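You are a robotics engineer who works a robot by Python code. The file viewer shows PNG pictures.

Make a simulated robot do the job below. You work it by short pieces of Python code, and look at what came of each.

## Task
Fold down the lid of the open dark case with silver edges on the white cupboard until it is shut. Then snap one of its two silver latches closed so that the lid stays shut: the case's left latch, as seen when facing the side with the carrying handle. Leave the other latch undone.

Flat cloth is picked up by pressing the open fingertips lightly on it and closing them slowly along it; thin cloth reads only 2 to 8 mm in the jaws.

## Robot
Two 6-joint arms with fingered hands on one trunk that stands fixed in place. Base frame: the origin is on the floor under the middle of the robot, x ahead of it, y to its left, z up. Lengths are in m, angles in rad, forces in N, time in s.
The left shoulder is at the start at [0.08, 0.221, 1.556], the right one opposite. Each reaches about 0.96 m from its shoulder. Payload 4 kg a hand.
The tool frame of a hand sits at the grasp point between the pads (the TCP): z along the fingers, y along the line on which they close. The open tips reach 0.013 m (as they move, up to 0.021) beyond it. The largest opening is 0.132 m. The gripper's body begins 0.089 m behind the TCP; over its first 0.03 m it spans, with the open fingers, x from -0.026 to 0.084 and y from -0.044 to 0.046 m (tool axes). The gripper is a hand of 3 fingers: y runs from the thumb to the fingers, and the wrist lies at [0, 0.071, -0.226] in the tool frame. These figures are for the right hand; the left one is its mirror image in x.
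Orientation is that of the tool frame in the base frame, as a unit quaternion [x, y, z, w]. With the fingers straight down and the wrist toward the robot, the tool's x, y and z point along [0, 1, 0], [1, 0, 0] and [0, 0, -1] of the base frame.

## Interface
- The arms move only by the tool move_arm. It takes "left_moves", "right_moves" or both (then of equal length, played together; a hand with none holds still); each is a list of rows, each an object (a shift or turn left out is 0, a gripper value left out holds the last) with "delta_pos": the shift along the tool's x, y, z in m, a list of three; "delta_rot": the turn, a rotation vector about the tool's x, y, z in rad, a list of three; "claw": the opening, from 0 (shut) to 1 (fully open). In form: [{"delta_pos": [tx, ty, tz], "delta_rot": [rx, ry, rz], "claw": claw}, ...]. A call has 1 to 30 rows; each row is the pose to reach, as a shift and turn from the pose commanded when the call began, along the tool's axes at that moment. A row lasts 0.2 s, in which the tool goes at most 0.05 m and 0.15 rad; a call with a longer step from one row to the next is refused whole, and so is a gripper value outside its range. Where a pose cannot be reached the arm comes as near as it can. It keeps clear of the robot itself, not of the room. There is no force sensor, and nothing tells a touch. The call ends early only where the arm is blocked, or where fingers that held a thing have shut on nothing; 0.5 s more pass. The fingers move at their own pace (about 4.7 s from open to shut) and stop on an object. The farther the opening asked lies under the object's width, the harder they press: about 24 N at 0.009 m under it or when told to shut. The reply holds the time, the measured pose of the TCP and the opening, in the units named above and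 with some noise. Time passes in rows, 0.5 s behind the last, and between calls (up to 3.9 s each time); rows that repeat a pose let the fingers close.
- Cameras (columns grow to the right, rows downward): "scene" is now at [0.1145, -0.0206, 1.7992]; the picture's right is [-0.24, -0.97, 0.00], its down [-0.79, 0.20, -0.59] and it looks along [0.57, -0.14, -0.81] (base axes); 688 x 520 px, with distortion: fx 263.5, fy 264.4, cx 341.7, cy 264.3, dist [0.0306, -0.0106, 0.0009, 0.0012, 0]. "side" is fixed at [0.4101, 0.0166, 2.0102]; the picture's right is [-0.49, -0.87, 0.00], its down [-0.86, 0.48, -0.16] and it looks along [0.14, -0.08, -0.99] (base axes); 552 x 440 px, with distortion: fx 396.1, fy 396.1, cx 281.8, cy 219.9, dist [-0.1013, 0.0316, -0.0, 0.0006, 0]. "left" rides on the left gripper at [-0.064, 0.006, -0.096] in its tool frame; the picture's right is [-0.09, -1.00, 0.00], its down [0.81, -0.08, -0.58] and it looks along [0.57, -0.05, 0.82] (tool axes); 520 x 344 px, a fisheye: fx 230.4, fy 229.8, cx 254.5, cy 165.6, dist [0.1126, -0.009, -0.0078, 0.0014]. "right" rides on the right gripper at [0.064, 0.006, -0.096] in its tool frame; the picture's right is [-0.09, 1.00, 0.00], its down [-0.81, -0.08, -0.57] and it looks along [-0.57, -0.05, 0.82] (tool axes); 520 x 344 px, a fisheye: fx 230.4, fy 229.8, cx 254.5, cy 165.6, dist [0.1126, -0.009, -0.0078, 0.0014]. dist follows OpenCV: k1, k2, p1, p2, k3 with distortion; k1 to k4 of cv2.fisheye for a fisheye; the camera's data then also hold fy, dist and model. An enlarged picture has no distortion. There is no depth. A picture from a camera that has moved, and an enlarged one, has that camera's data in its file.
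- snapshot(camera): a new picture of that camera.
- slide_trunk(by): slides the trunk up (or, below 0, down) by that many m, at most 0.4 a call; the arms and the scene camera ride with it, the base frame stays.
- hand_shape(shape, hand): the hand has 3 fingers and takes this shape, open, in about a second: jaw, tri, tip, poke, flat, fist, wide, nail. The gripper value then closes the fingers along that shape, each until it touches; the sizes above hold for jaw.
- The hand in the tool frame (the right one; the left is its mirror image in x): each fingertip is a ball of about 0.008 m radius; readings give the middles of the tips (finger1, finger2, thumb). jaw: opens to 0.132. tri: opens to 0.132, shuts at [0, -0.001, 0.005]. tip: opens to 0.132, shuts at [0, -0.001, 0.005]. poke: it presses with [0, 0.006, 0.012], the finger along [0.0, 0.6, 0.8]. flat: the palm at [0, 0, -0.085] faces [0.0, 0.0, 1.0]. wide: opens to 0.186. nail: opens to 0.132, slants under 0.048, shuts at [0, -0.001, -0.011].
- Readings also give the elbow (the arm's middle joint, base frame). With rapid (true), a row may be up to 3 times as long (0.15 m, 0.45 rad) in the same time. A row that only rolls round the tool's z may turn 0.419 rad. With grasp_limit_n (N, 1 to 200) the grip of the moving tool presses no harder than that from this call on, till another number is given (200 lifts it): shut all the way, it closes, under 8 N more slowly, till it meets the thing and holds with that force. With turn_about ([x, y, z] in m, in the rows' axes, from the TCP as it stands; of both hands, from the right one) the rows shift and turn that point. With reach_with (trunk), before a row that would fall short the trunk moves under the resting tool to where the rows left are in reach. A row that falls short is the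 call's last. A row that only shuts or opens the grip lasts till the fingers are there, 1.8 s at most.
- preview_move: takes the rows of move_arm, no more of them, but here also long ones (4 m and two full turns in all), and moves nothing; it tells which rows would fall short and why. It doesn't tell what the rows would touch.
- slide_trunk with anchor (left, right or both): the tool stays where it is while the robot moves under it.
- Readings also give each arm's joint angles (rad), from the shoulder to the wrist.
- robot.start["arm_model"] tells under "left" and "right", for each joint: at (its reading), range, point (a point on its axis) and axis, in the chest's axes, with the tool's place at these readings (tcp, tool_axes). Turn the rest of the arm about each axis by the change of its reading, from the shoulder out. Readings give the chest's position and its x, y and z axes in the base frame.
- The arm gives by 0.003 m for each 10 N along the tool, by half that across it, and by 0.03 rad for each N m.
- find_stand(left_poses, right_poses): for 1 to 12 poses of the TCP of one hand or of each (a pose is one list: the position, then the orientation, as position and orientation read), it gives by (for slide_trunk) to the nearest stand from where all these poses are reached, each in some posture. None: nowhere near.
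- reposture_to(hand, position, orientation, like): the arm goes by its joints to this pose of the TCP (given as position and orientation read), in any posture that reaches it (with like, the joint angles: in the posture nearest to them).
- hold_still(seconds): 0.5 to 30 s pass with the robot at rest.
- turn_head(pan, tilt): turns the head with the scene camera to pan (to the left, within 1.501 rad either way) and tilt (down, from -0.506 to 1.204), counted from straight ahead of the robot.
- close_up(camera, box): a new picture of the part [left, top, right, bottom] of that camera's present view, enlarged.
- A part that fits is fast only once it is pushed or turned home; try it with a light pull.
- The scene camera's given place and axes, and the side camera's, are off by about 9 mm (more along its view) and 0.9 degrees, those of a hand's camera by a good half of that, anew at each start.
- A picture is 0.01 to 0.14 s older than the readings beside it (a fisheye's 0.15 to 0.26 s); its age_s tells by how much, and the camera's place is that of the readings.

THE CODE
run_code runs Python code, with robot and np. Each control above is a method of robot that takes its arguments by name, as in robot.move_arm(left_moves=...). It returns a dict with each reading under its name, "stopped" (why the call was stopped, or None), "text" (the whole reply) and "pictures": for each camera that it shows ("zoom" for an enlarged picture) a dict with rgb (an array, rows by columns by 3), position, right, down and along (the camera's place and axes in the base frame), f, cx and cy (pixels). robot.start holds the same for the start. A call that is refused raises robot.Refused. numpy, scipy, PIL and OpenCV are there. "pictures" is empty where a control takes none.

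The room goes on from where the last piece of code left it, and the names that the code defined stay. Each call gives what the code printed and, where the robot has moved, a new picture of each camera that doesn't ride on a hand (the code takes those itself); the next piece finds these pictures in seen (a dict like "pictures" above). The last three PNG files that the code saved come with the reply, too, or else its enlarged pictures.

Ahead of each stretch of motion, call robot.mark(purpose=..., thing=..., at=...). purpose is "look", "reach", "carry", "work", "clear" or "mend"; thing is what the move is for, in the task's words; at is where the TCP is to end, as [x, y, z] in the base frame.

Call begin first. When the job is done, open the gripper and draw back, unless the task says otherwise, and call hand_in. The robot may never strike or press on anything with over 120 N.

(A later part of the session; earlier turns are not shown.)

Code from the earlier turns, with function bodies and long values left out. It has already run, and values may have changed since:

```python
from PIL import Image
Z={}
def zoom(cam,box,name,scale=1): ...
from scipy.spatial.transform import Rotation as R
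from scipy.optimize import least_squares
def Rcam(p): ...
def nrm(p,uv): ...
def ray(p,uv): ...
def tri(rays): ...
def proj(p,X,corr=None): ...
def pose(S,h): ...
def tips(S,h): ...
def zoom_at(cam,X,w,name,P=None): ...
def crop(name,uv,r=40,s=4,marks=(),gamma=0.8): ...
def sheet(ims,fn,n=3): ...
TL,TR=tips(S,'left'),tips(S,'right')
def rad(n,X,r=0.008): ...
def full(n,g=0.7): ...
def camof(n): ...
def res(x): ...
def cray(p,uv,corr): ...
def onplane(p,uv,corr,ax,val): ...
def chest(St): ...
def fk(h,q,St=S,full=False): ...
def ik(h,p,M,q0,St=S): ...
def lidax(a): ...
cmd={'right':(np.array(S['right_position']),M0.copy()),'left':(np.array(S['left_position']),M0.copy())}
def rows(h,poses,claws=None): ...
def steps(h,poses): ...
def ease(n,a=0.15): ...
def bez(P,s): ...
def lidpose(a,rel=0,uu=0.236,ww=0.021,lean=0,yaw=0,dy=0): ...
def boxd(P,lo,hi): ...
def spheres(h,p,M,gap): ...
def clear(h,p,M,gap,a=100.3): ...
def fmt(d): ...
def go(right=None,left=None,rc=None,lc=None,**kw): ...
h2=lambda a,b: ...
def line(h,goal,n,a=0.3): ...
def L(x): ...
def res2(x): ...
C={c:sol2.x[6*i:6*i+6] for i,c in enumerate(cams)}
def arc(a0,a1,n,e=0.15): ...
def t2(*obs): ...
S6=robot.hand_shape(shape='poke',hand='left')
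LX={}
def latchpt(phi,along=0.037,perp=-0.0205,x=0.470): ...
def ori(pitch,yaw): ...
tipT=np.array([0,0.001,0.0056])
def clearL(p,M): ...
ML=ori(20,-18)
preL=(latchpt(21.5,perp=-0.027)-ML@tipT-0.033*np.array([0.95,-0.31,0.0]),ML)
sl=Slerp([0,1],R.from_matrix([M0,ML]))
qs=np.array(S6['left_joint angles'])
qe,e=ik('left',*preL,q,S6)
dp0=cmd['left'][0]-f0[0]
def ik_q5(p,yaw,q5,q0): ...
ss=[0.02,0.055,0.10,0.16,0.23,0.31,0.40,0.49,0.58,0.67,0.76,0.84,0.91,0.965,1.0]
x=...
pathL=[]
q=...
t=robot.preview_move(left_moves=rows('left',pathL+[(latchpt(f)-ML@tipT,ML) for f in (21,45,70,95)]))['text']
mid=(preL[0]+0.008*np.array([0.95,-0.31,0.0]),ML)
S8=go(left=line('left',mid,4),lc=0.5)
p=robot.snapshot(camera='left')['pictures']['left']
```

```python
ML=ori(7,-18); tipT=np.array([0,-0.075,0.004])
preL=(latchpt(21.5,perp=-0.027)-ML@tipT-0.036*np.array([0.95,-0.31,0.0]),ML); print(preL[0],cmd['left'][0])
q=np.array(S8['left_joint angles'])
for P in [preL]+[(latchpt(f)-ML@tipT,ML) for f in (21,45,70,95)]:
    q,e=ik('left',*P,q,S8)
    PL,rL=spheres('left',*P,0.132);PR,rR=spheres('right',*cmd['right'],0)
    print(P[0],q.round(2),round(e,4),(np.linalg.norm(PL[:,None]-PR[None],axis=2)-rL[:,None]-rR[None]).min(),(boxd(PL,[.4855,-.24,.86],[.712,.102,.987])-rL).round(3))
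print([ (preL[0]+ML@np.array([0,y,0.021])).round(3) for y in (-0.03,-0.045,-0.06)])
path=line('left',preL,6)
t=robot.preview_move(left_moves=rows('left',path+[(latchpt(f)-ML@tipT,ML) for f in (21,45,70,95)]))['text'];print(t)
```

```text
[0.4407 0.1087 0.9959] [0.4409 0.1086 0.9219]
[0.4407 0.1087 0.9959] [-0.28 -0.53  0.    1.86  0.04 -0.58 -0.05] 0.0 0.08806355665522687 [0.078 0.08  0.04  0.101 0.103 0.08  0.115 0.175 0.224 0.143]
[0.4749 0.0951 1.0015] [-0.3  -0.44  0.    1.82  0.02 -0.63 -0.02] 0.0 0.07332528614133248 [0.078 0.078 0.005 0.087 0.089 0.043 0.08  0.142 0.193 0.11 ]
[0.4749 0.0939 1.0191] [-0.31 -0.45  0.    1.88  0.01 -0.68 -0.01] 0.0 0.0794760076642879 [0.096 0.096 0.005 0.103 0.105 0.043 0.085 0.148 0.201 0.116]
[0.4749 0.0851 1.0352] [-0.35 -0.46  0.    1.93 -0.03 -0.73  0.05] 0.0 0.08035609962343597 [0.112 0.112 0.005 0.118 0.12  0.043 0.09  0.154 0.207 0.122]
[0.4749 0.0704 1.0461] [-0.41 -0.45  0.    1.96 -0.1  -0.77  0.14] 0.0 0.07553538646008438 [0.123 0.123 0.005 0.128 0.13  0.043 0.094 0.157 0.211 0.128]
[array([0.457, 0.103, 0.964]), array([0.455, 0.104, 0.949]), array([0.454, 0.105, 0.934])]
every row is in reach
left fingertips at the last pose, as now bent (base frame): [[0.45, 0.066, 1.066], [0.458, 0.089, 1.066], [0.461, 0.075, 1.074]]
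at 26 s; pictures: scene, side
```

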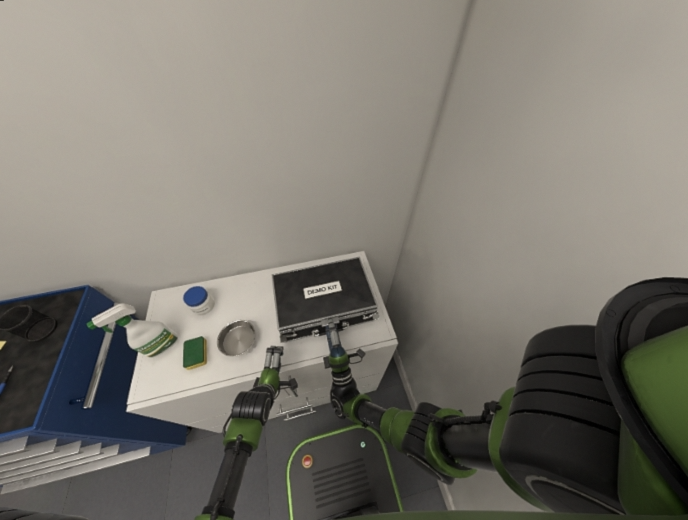

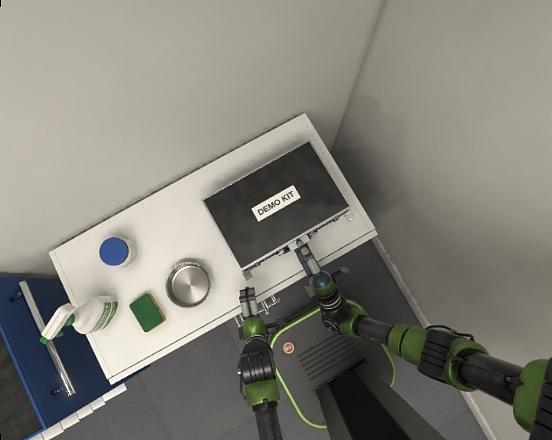

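```python
preL=(latchpt(21.5,perp=-0.027)-ML@tipT-0.042*np.array([0.95,-0.31,0.0]),ML)
robot.mark(purpose='mend',thing="the case's left latch",at=preL[0].tolist())
go(left=line('left',preL,5))
S9=robot.hand_shape(shape='jaw',hand='left'); print(S9['text'])
p=robot.snapshot(camera='left')['pictures']['left']; Z['left9']=p
Image.fromarray(p['rgb']).resize((1040,688),Image.LANCZOS).save('left9.png')
zoom('left',[250,30,430,200],'l9')
zoom('right',[240,230,360,344],'r9')
print(tips(S9,'left'))
```

```text
clock: 27.6
left_position: [0.4335, 0.1114, 0.9981]
left_orientation: [0.606, 0.441, 0.391, 0.535]
left_finger_gap: 0.0
left_shape: poke
left_fingertips: [[-0.0123, 0.0162, -0.0235], [0.0116, 0.0162, -0.0224], [-0.0004, 0.0265, -0.017]]
left_joint angles: [-0.293, -0.559, 0.0, 1.876, 0.019, -0.569, -0.03]
left_elbow: [-0.0778, 0.2672, 1.2194]
right_position: [0.4699, -0.071, 0.974]
right_orientation: [-0.493, 0.495, -0.506, 0.506]
right_finger_gap: 0.0012
right_shape: jaw
right_fingertips: [[0.0123, 0.0081, 0.0046], [-0.0116, 0.0081, 0.0045], [0.0, -0.0087, 0.0034]]
right_joint angles: [-0.737, -0.031, 0.0, 0.752, -2.604, -1.7, -0.464]
right_elbow: [0.102, -0.2047, 1.1796]
left joints allow a turn about the tool's z of: [2.793, -2.793]
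trunk travel left (down, up): [-0.808, 0.032]
chest position: [0.0006, 0.0006, 1.5556]
chest axes: [[1.0, 0.0, -0.0006], [0.0, 1.0, -0.0005], [0.0006, 0.0005, 1.0]]
head pan, tilt: [-0.246, 0.942]
left err [-0.0015  0.0009  0.0022] [ 0.0021 -0.      0.0033]
clock: 28.5
left_position: [0.4334, 0.1115, 0.9978]
left_orientation: [0.606, 0.441, 0.391, 0.535]
left_finger_gap: 0.132
left_shape: jaw
left_fingertips: [[-0.0127, 0.0742, 0.0053], [0.0122, 0.074, 0.0057], [0.0, -0.0752, 0.0051]]
left_joint angles: [-0.293, -0.559, 0.0, 1.876, 0.019, -0.567, -0.031]
left_elbow: [-0.0814, 0.2676, 1.2193]
right_position: [0.4699, -0.071, 0.974]
right_orientation: [-0.493, 0.495, -0.506, 0.506]
right_finger_gap: 0.0012
right_shape: jaw
right_fingertips: [[0.0123, 0.0081, 0.0046], [-0.0116, 0.0081, 0.0045], [0.0, -0.0087, 0.0034]]
right_joint angles: [-0.737, -0.031, 0.0, 0.754, -2.604, -1.7, -0.464]
right_elbow: [0.102, -0.2047, 1.1796]
trunk travel left (down, up): [-0.808, 0.032]
chest position: [0.0007, 0.0006, 1.5556]
chest axes: [[1.0, 0.0, -0.0007], [0.0, 1.0, -0.0005], [0.0007, 0.0005, 1.0]]
head pan, tilt: [-0.246, 0.942]
l9 (520, 520, 3) 519.6 11.0 411.7
r9 (520, 520, 3) 769.2 69.9 -219.8
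[[0.4431 0.0949 1.0708]
 [0.4511 0.1185 1.0706]
 [0.4295 0.1129 0.9225]]
at 28 s; pictures: scene, side, left9.png, l9.png, r9.png
```

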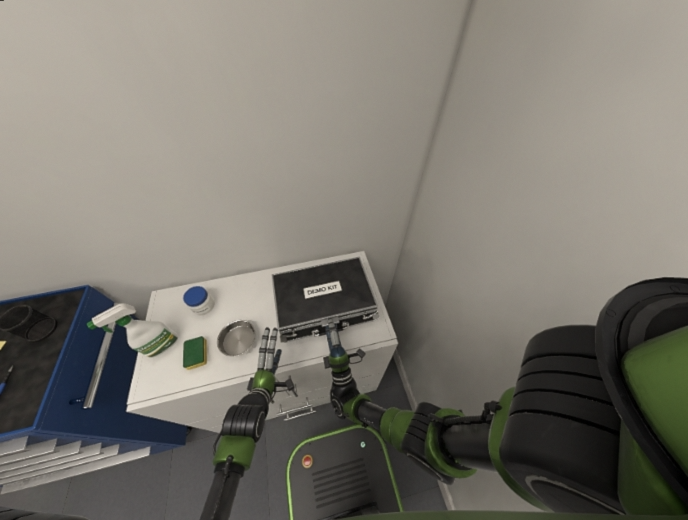

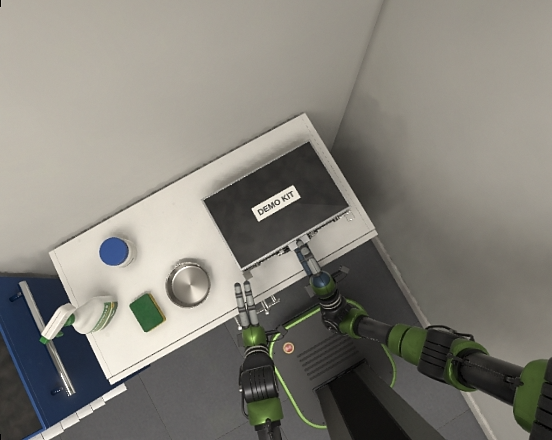

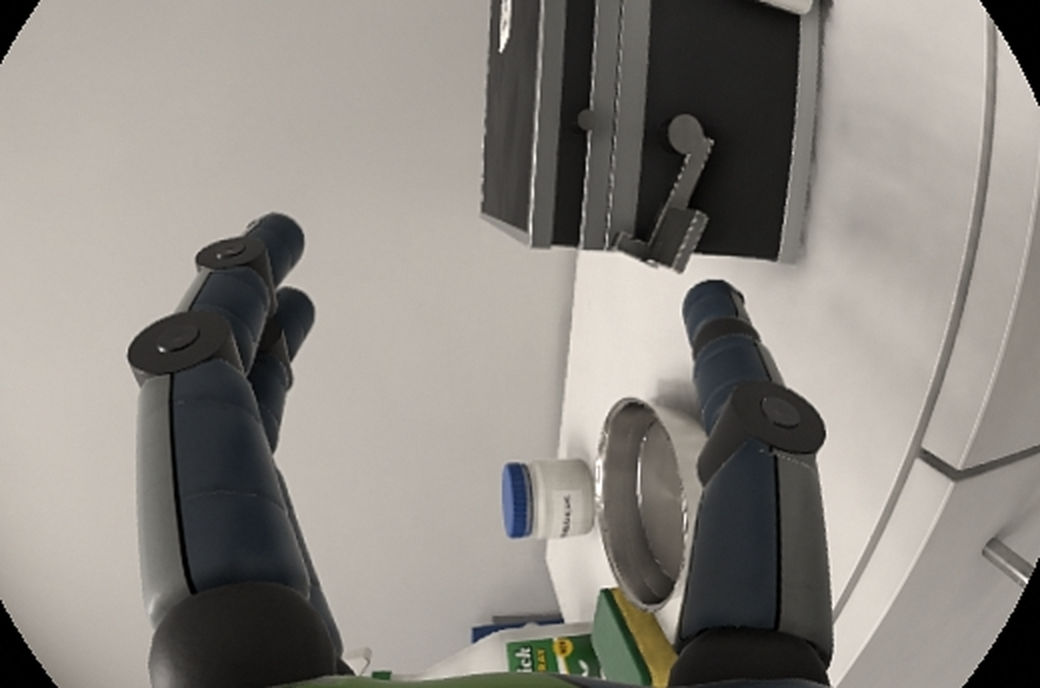

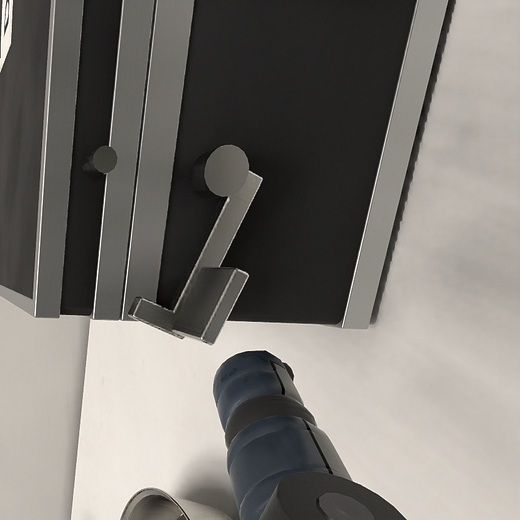

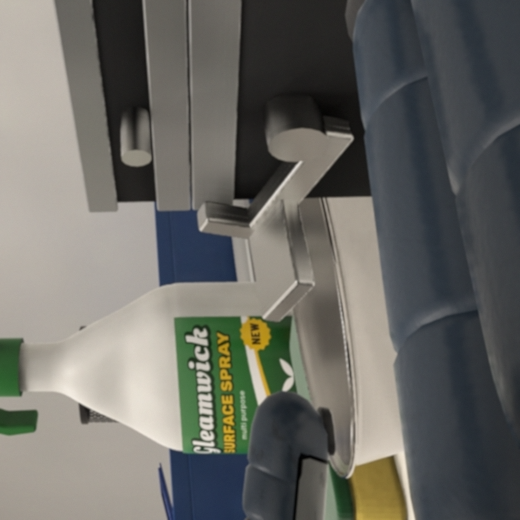

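```python
T9=tips(S9,'left')
print('thumb in r9',proj(Z['r9'],T9[2],C['right']),rad('r9',T9[2]),onplane(Z['r9'],(286,428),C['right'],1,T9[2][1]))
obs={'piv':[('left7',h2(439,108)),('left8',h2(443,113)),('l9',(227,171))],
     'pin':[('left7',h2(317,110)),('left8',h2(316,115)),('l9',(105,159))],
     'tab_in':[('left7',h2(451,195)),('left8',h2(455,203)),('l9',(237,268))],
     'tab_out':[('left7',h2(428,260)),('left8',h2(431,272)),('l9',(201,340))],
     'tab_inb':[('left7',h2(462,198)),('left8',h2(467,206)),('l9',(249,274))],
     'tab_outb':[('left7',h2(440,264)),('left8',h2(444,276)),('l9',(213,345))]}
on=list(obs)
kn=[('left9',h2(276,242),T9[0]),('left9',h2(289,312),T9[1]),('l9',(250,385),T9[2])]
def res3(x):
    c=x[:6];off=x[6:9];Y=dict(zip(on,x[9:].reshape(-1,3))); r=list(c/np.array([.005,.005,.005,.004,.004,.005]))+list(off/0.004)
    for k in on:
        for n,uv in obs[k]: r+=list((proj(Z[n],Y[k],c)-uv)/(Z[n]['f']*0.005))
        if k in LX: r+=list((Y[k]-LX[k]-off)/0.001)
    r+=[(Y['tab_inb'][0]-Y['tab_in'][0])/3e-4,(Y['tab_outb'][0]-Y['tab_out'][0])/3e-4]
    for n,uv,Xk in kn: r+=list((proj(Z[n],Xk,c)-uv)/(Z[n]['f']*0.007))
    return np.array(r)
s3=least_squares(res3,np.r_[np.zeros(9),np.ravel([LX[k.rstrip('b') if k.endswith('b') else k] for k in on])],x_scale=0.01)
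print(s3.cost,s3.x[:9]); Y=dict(zip(on,s3.x[9:].reshape(-1,3))); C['left']=s3.x[:6]
for k in on: print(k,Y[k])
d=Y['tab_outb']-Y['tab_inb']; ph=np.arctan2(d[2],d[1]); print(np.degrees(ph))
for k in on[2:]:
    d=Y[k]-Y['piv']; print(k,d[1]*np.cos(ph)+d[2]*np.sin(ph),-d[1]*np.sin(ph)+d[2]*np.cos(ph))
```

```text
thumb in r9 [364.0147 469.3137] 33.59814366528905 [0.437  0.1129 0.9387]
92.82817557805353 [ 0.0019 -0.0058 -0.0099  0.0025  0.0062 -0.0239 -0.0283 -0.003   0.0026]
piv [0.4491 0.0526 0.9362]
pin [0.4473 0.053  0.9723]
tab_in [0.4313 0.0788 0.9377]
tab_out [0.4311 0.0971 0.945 ]
tab_inb [0.4313 0.0797 0.9346]
tab_outb [0.4311 0.0982 0.9415]
20.639787240705555
tab_in 0.025026879462957806 -0.007821088319861346
tab_out 0.044695062623100336 -0.007496615980443799
tab_inb 0.02480117164539292 -0.01114176149067891
tab_outb 0.04451467837025855 -0.01114176149067891
at 28 s; pictures: none, as the robot has not moved
```

```python
kn=[('left0',h2(243,245),TL[0]),('left0',h2(258,316),TL[1]),('left0',h2(768,325),TL[2])]
s3=least_squares(res3,np.r_[np.zeros(9),np.ravel([LX[k.rstrip('b') if k.endswith('b') else k] for k in on])],x_scale=0.01)
print(s3.cost,s3.x[:9]); Y=dict(zip(on,s3.x[9:].reshape(-1,3))); C['left']=s3.x[:6]
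for k in on: print(k,Y[k])
d=Y['tab_outb']-Y['tab_inb']; ph=np.arctan2(d[2],d[1]); print(np.degrees(ph))
for k in on[2:]:
    d=Y[k]-Y['piv']; print(k,d[1]*np.cos(ph)+d[2]*np.sin(ph),-d[1]*np.sin(ph)+d[2]*np.cos(ph))
zoom('right',[240,230,360,344],'r9')
```

```text
16.859416996486992 [ 0.0035 -0.0002 -0.0058 -0.0015  0.0022 -0.004   0.0002 -0.0011 -0.0026]
piv [0.4777 0.0536 0.9305]
pin [0.4762 0.0539 0.9684]
tab_in [0.4604 0.0812 0.9318]
tab_out [0.46   0.1006 0.9395]
tab_inb [0.4604 0.0823 0.9282]
tab_outb [0.46   0.1021 0.9357]
20.87422746600917
tab_in 0.026248746462327607 -0.008639626686785024
tab_out 0.04713005548879413 -0.008299151587255606
tab_inb 0.02601608351640294 -0.012363314239553303
tab_outb 0.047140828475957915 -0.012363314239553305
r9 (520, 520, 3) 769.2 69.9 -219.8
at 28 s; pictures: r9.png
```

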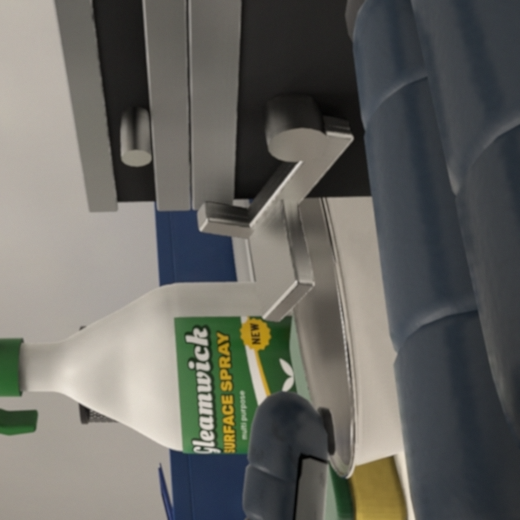

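```python
PV=np.array([0.470,0.0540,0.9308]); offL=np.array([-0.0013,0.0003,0.001])
LPz=lambda f,**k:(latchpt(f,**k)-ML@tipT-offL,ML)
p0=cmd['left'][0]; pin_=LPz(21,perp=-0.0255)[0]
path=[(bez([p0,p0+np.array([0.015,-0.006,-0.003]),pin_+np.array([-0.006,0.0015,-0.002]),pin_],s),ML) for s in (0.15,0.42,0.72,1.0)]
path+=[LPz(f) for f in (22,31,41,51,60,67,70)]
print(steps('left',path))
robot.mark(purpose='reach',thing="the case's left latch",at=pin_.tolist())
robot.mark(purpose='work',thing="the case's left latch",at=path[-1][0].tolist())
S10=go(left=path,lc=1.0)
zoom('left',[270,50,450,220],'l10')
zoom('right',[240,230,360,344],'r10')
zoom('scene',[266,310,314,346],'sL10')
print(tips(S10,'left')[2],latchpt(70))
```

```text
(np.float64(0.014139520602884616), 3.073647817237331e-16)
clock: 31.3
left_position: [0.4749, 0.0845, 1.0352]
left_orientation: [0.606, 0.442, 0.392, 0.534]
left_finger_gap: 0.132
left_shape: jaw
left_fingertips: [[-0.0119, 0.0733, 0.0051], [0.0116, 0.0744, 0.0053], [0.0004, -0.075, 0.0046]]
left_joint angles: [-0.358, -0.466, 0.0, 1.937, -0.052, -0.723, 0.072]
left_elbow: [-0.0473, 0.2667, 1.2028]
right_position: [0.4699, -0.071, 0.9739]
right_orientation: [0.492, -0.497, 0.506, -0.505]
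right_finger_gap: 0.0012
right_shape: jaw
right_fingertips: [[0.0123, 0.0081, 0.0046], [-0.0116, 0.0081, 0.0045], [0.0, -0.0087, 0.0034]]
right_joint angles: [-0.737, -0.031, 0.0, 0.754, -2.604, -1.7, -0.464]
right_elbow: [0.0998, -0.2019, 1.1795]
left joints allow a turn about the tool's z of: [2.793, -2.793]
trunk travel left (down, up): [-0.808, 0.032]
chest position: [0.0009, 0.0007, 1.5556]
chest axes: [[1.0, 0.0, -0.0008], [0.0, 1.0, -0.0006], [0.0008, 0.0006, 1.0]]
head pan, tilt: [-0.246, 0.942]
left err [-0.0013  0.0005  0.0027] [0.0034 0.0007 0.0064]
l10 (520, 520, 3) 499.9 -33.9 351.4
r10 (520, 520, 3) 769.2 69.9 -219.8
sL10 (516, 688, 3) 3789.3 1085.7 -651.8
[0.4706 0.0865 0.9602] [0.47   0.0859 0.9586]
at 31 s; pictures: scene, side, l10.png, r10.png, sL10.png
```

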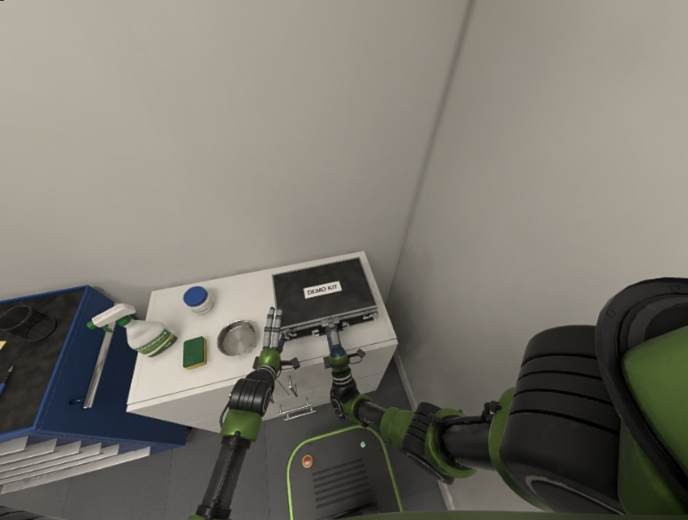

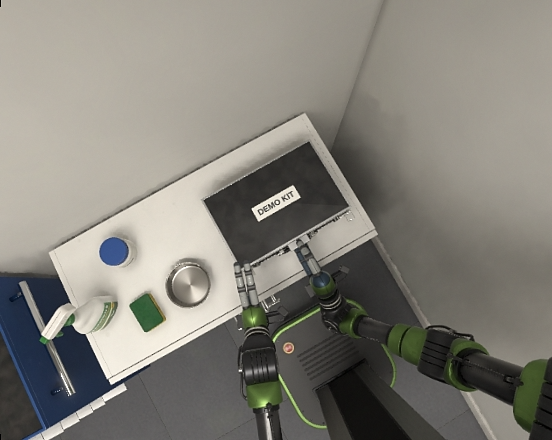

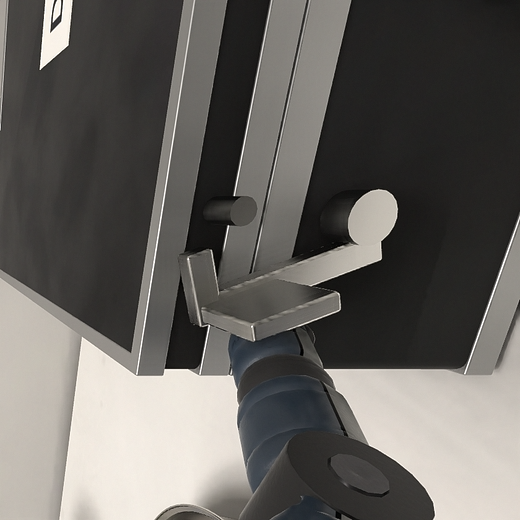

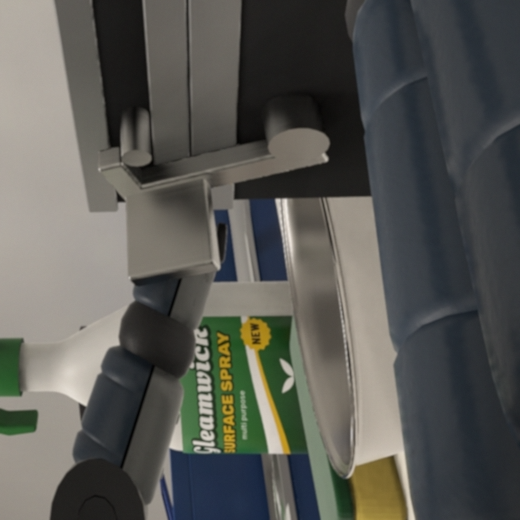

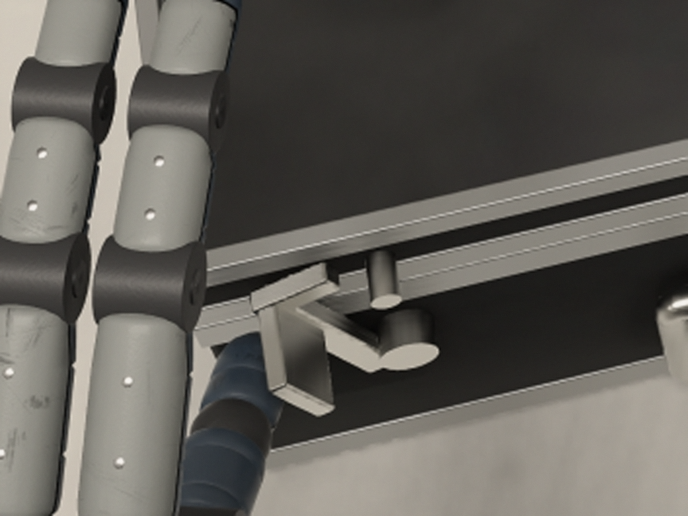

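```python
def lp(n,uv,x): return onplane(Z[n],uv,C[camof(n)],0,x)
def hook(n,piv,pin,a,b,tin,tout):
    pv=lp(n,piv,0.4777);pn=lp(n,pin,0.4762); A_=lp(n,a,0.479);B_=lp(n,b,0.479);ti=lp(n,tin,0.4602);to=lp(n,tout,0.4602)
    ang=lambda d:round(float(np.degrees(np.arctan2(d[2],d[1]))),1)
    print('piv',pv,'pin',pn,'pin r',np.linalg.norm((pn-pv)[1:]),'pin ang',ang(pn-pv),'arm',ang(B_-A_),'tab',ang(to-ti),ti,to)
    for t_ in (ti,to):
        d=t_-pv; print('phi from corner',ang(d)+np.degrees(np.arcsin(0.0124/np.linalg.norm(d[1:]))))
    return pv
pv=hook('l10',(373,216),(243,211),(382,260),(310,286),(341,310),(254,340))
for uv in [(207,252),(218,296)]: print('nose inner r',np.linalg.norm((lp('l10',uv,0.479)-pv)[1:]))
```

```text
piv [0.4777 0.0536 0.9293] pin [0.4762 0.0542 0.9671] pin r 0.03779225420103693 pin ang 89.1 arm 68.8 tab 69.9 [0.4602 0.0747 0.949 ] [0.4602 0.0821 0.9693]
phi from corner 68.53782158948314
phi from corner 69.21025295647246
nose inner r 0.04461944523075876
nose inner r 0.04369663646396674
at 31 s; pictures: none, as the robot has not moved
```

```python
PV=np.array([0.470,0.0538,0.9298]); offL=np.array([-0.0008,0.0006,0.002])
path=[LPz(f) for f in (75,81,86,90,92.5)]
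robot.mark(purpose='work',thing="the case's left latch",at=path[-1][0].tolist())
S11=go(left=path)
zoom('left',[270,50,450,220],'l11')
zoom('right',[240,230,360,344],'r11')
zoom('scene',[266,310,314,346],'sL11')
print(tips(S11,'left')[2],latchpt(90))
```

```text
clock: 32.6
left_position: [0.4754, 0.072, 1.0408]
left_orientation: [0.607, 0.44, 0.391, 0.534]
left_finger_gap: 0.132
left_shape: jaw
left_fingertips: [[-0.0119, 0.0733, 0.0051], [0.0116, 0.0744, 0.0053], [-0.0001, -0.0762, 0.0041]]
left_joint angles: [-0.417, -0.457, 0.0, 1.955, -0.112, -0.756, 0.155]
left_elbow: [-0.0383, 0.2738, 1.2019]
right_position: [0.4699, -0.071, 0.9739]
right_orientation: [-0.493, 0.495, -0.506, 0.506]
right_finger_gap: 0.0012
right_shape: jaw
right_fingertips: [[0.0123, 0.0081, 0.0046], [-0.0116, 0.0081, 0.0045], [0.0, -0.0087, 0.0034]]
right_joint angles: [-0.737, -0.031, 0.0, 0.754, -2.604, -1.7, -0.464]
right_elbow: [0.0998, -0.2019, 1.1795]
left joints allow a turn about the tool's z of: [2.967, -2.793]
trunk travel left (down, up): [-0.808, 0.032]
chest position: [0.0009, 0.0007, 1.5556]
chest axes: [[1.0, 0.0, -0.0008], [0.0, 1.0, -0.0006], [0.0008, 0.0006, 1.0]]
head pan, tilt: [-0.246, 0.942]
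left err [-0.0003  0.0015  0.0002] [0.0052 0.0006 0.002 ]
l11 (520, 520, 3) 499.9 -33.9 351.4
r11 (520, 520, 3) 769.2 69.9 -219.8
sL11 (516, 688, 3) 3789.3 1085.7 -651.8
[0.4704 0.0739 0.9647] [0.47   0.0743 0.9668]
at 33 s; pictures: scene, side, l11.png, r11.png, sL11.png
```

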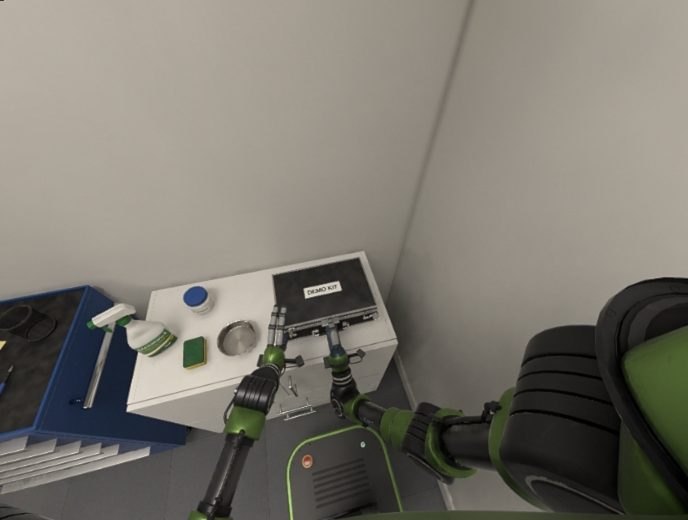

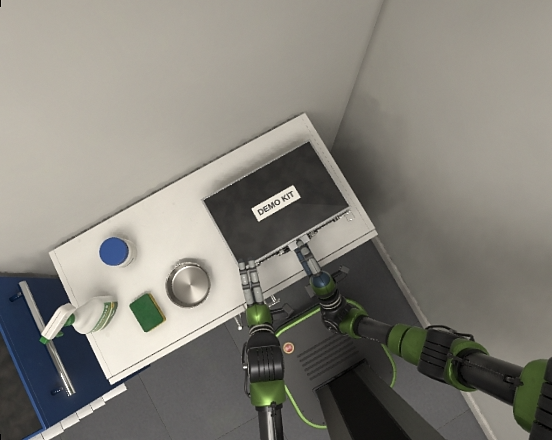

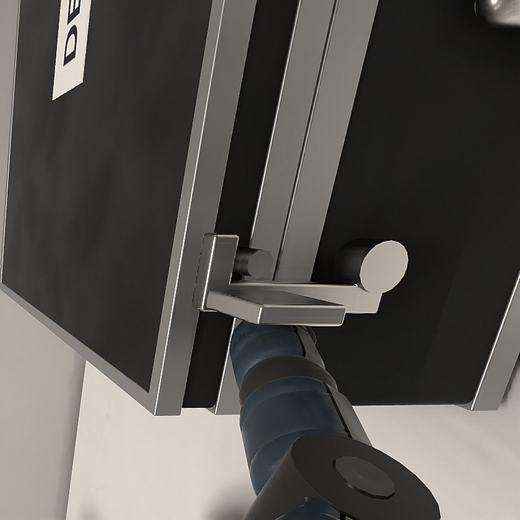

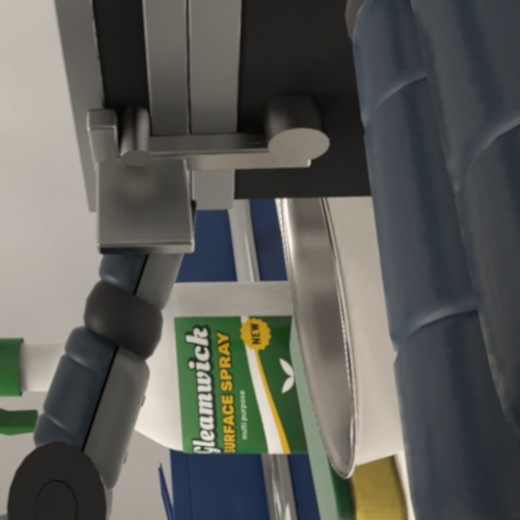

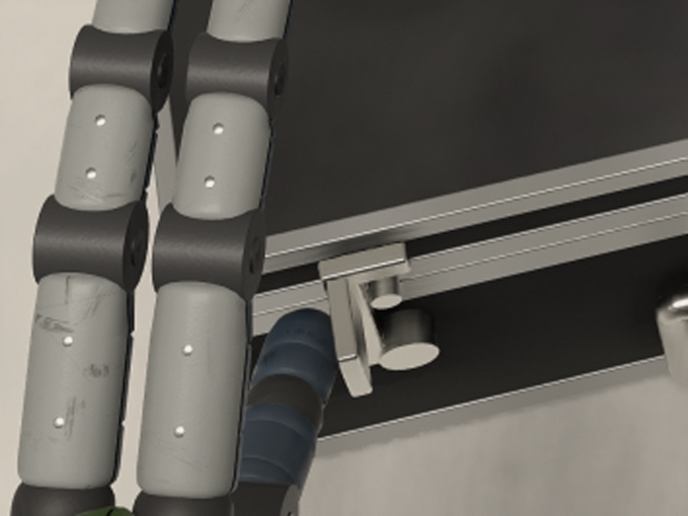

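```python
pv=hook('l11',(384,266),(259,263),(378,313),(345,313),(343,326),(258,324))
uv=proj(robot.snapshot(camera='left')['pictures']['left'],np.array([0.475,0.057,0.955]),C['left'])
zoom('left',[float(uv[0]-38),float(uv[1]-38),float(uv[0]+38),float(uv[1]+38)],'l11b')
zoom('side',[238,250,274,279],'d11')
zoom('right',[255,245,320,295],'r11b')
```

```text
piv [0.4777 0.053  0.9319] pin [0.4762 0.0533 0.9696] pin r 0.03773589170935017 pin ang 89.6 arm 88.9 tab 90.4 [0.4602 0.0651 0.9576] [0.4602 0.065  0.9793]
phi from corner 90.59571214812212
phi from corner 90.4821840514354
l11b (520, 520, 3) 1117.9 -540.7 433.3
d11 (443, 552, 3) 5785.5 654.0 -432.1
r11b (520, 520, 3) 1675.0 -3.6 -556.1
at 33 s; pictures: l11b.png, d11.png, r11b.png
```

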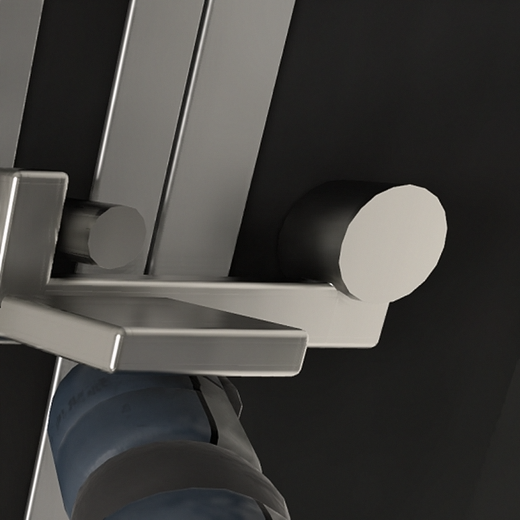

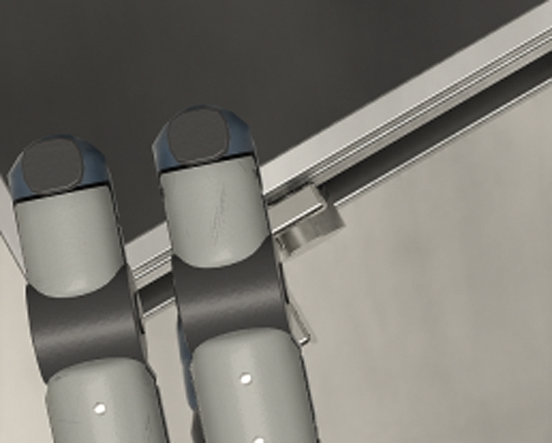

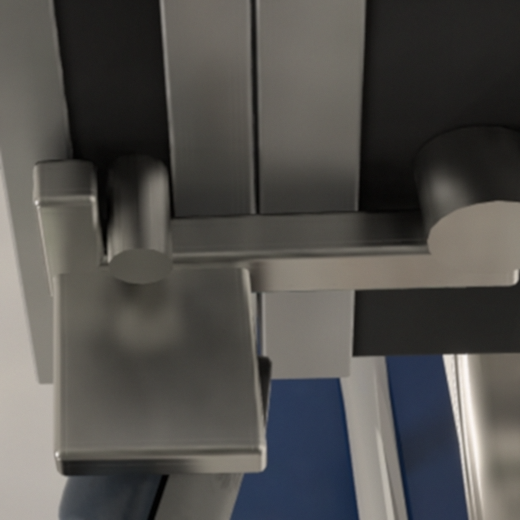

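```python
pr,Mr=cmd['right'];pl,_=cmd['left']
endR=pr+np.array([-0.075,-0.02,0.05]); endL=pl+np.array([-0.08,0.05,0.02])
sR=[0,0.0,0.03,0.09,0.18,0.29,0.42,0.56,0.70,0.83,0.94,1.0]
pathR=[(bez([pr,pr+np.array([-0.05,0,0]),endR],s),Mr) for s in sR]
pathL=[(bez([pl,pl+np.array([-0.012,0.03,0]),endL],s),ML) for s in ease(12,0.2)]
rc=[0.1,0.2,0.25,0.3,0.35,0.4,0.5,0.6,0.7,0.8,0.9,1.0]
t=robot.preview_move(left_moves=rows('left',pathL),right_moves=rows('right',pathR,rc))['text'];print(t)
if t.startswith('every row'):
    robot.mark(purpose='clear',thing='the dark case',at=endR.tolist())
    S12=go(right=pathR[1:],left=pathL[1:],rc=rc[1:])
    zoom('scene',[260,245,400,350],'s12')
    zoom('scene',[266,310,314,346],'sL12')
    zoom('left',[270,20,420,170],'l12')
```

```text
every row is in reach
left fingertips at the last pose, as now bent (base frame): [[0.404, 0.105, 1.135], [0.412, 0.128, 1.135], [0.39, 0.123, 0.986]]
right fingertips at the last pose, as now bent (base frame): [[0.402, -0.102, 1.014], [0.402, -0.078, 1.014], [0.4, -0.09, 1.031]]
clock: 36.0
left_position: [0.3937, 0.1218, 1.0616]
left_orientation: [0.606, 0.441, 0.391, 0.535]
left_finger_gap: 0.1312
left_shape: jaw
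left_fingertips: [[-0.0119, 0.0733, 0.0051], [0.0116, 0.0744, 0.0053], [-0.0007, -0.0749, 0.0035]]
left_joint angles: [-0.309, -0.717, 0.0, 2.138, 0.0, -0.67, -0.003]
left_elbow: [-0.1267, 0.2871, 1.2465]
right_position: [0.3971, -0.0908, 1.0226]
right_orientation: [0.492, -0.496, 0.506, -0.505]
right_finger_gap: 0.1318
right_shape: jaw
right_fingertips: [[0.0122, 0.0735, 0.0063], [-0.0112, 0.0741, 0.0066], [-0.0001, -0.0754, 0.0043]]
right_joint angles: [-0.96, -0.325, 0.0, 1.227, -2.475, -1.646, -0.7]
right_elbow: [0.0313, -0.2895, 1.187]
left joints allow a turn about the tool's z of: [2.793, -1.222]
right joints allow a turn about the tool's z of: [3.84, -0.524]
trunk travel left (down, up): [-0.808, 0.032]
chest position: [-0.0001, -0.0008, 1.5562]
chest axes: [[1.0, 0.0, -0.0002], [0.0, 1.0, -0.0001], [0.0002, 0.0001, 1.0]]
head pan, tilt: [-0.246, 0.942]
right err [-0.0001 -0.0008  0.0006] [ 0.0031  0.0032 -0.005 ]
left err [-0.002   0.0013  0.001 ] [ 0.0021 -0.      0.0033]
s12 (516, 688, 3) 1296.9 401.5 95.7
sL12 (516, 688, 3) 3789.3 1085.7 -651.8
l12 (520, 520, 3) 609.8 -41.3 500.5
at 36 s; pictures: scene, side, s12.png, sL12.png, l12.png
```

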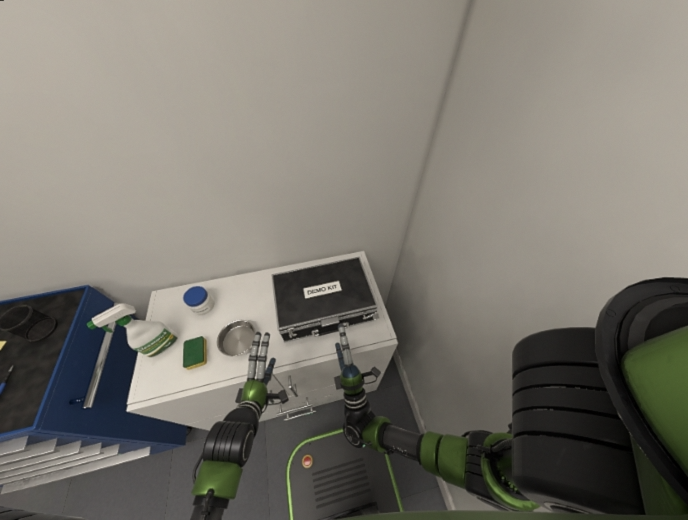

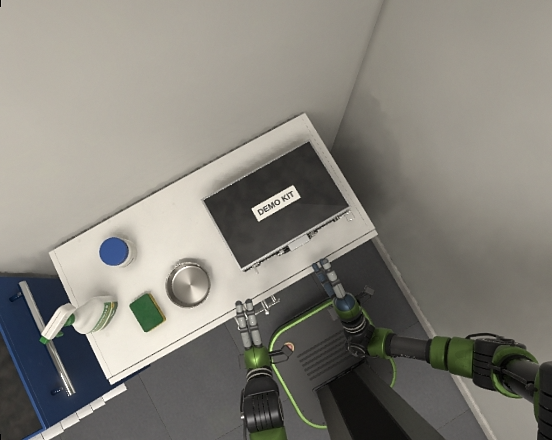

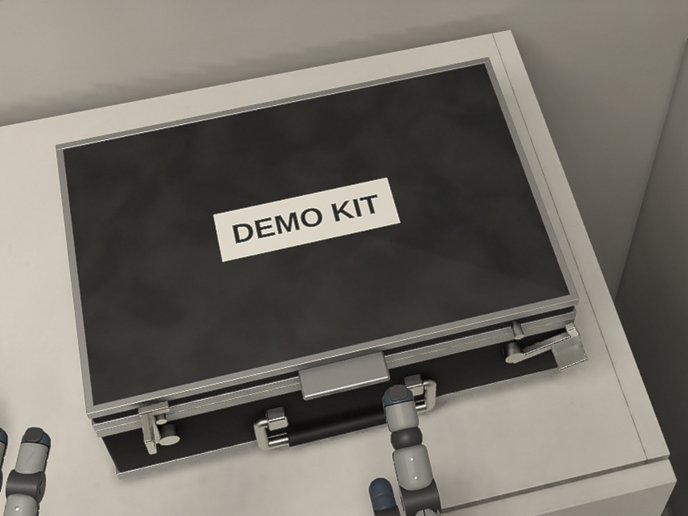

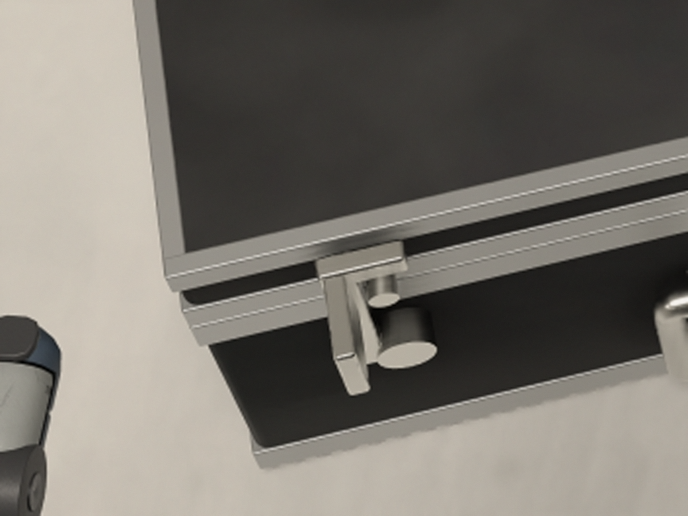

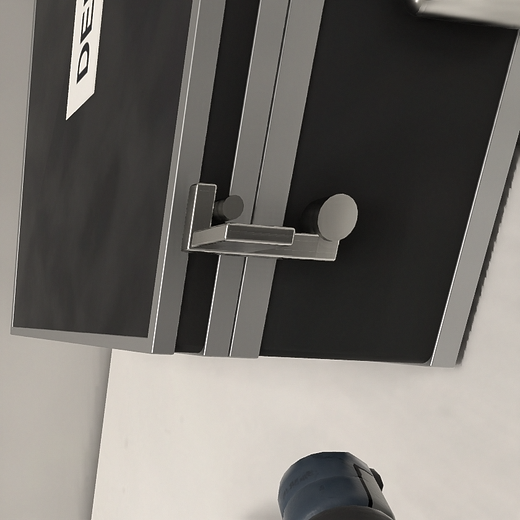

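Request:
hand_in()

```text
Handed in.
```

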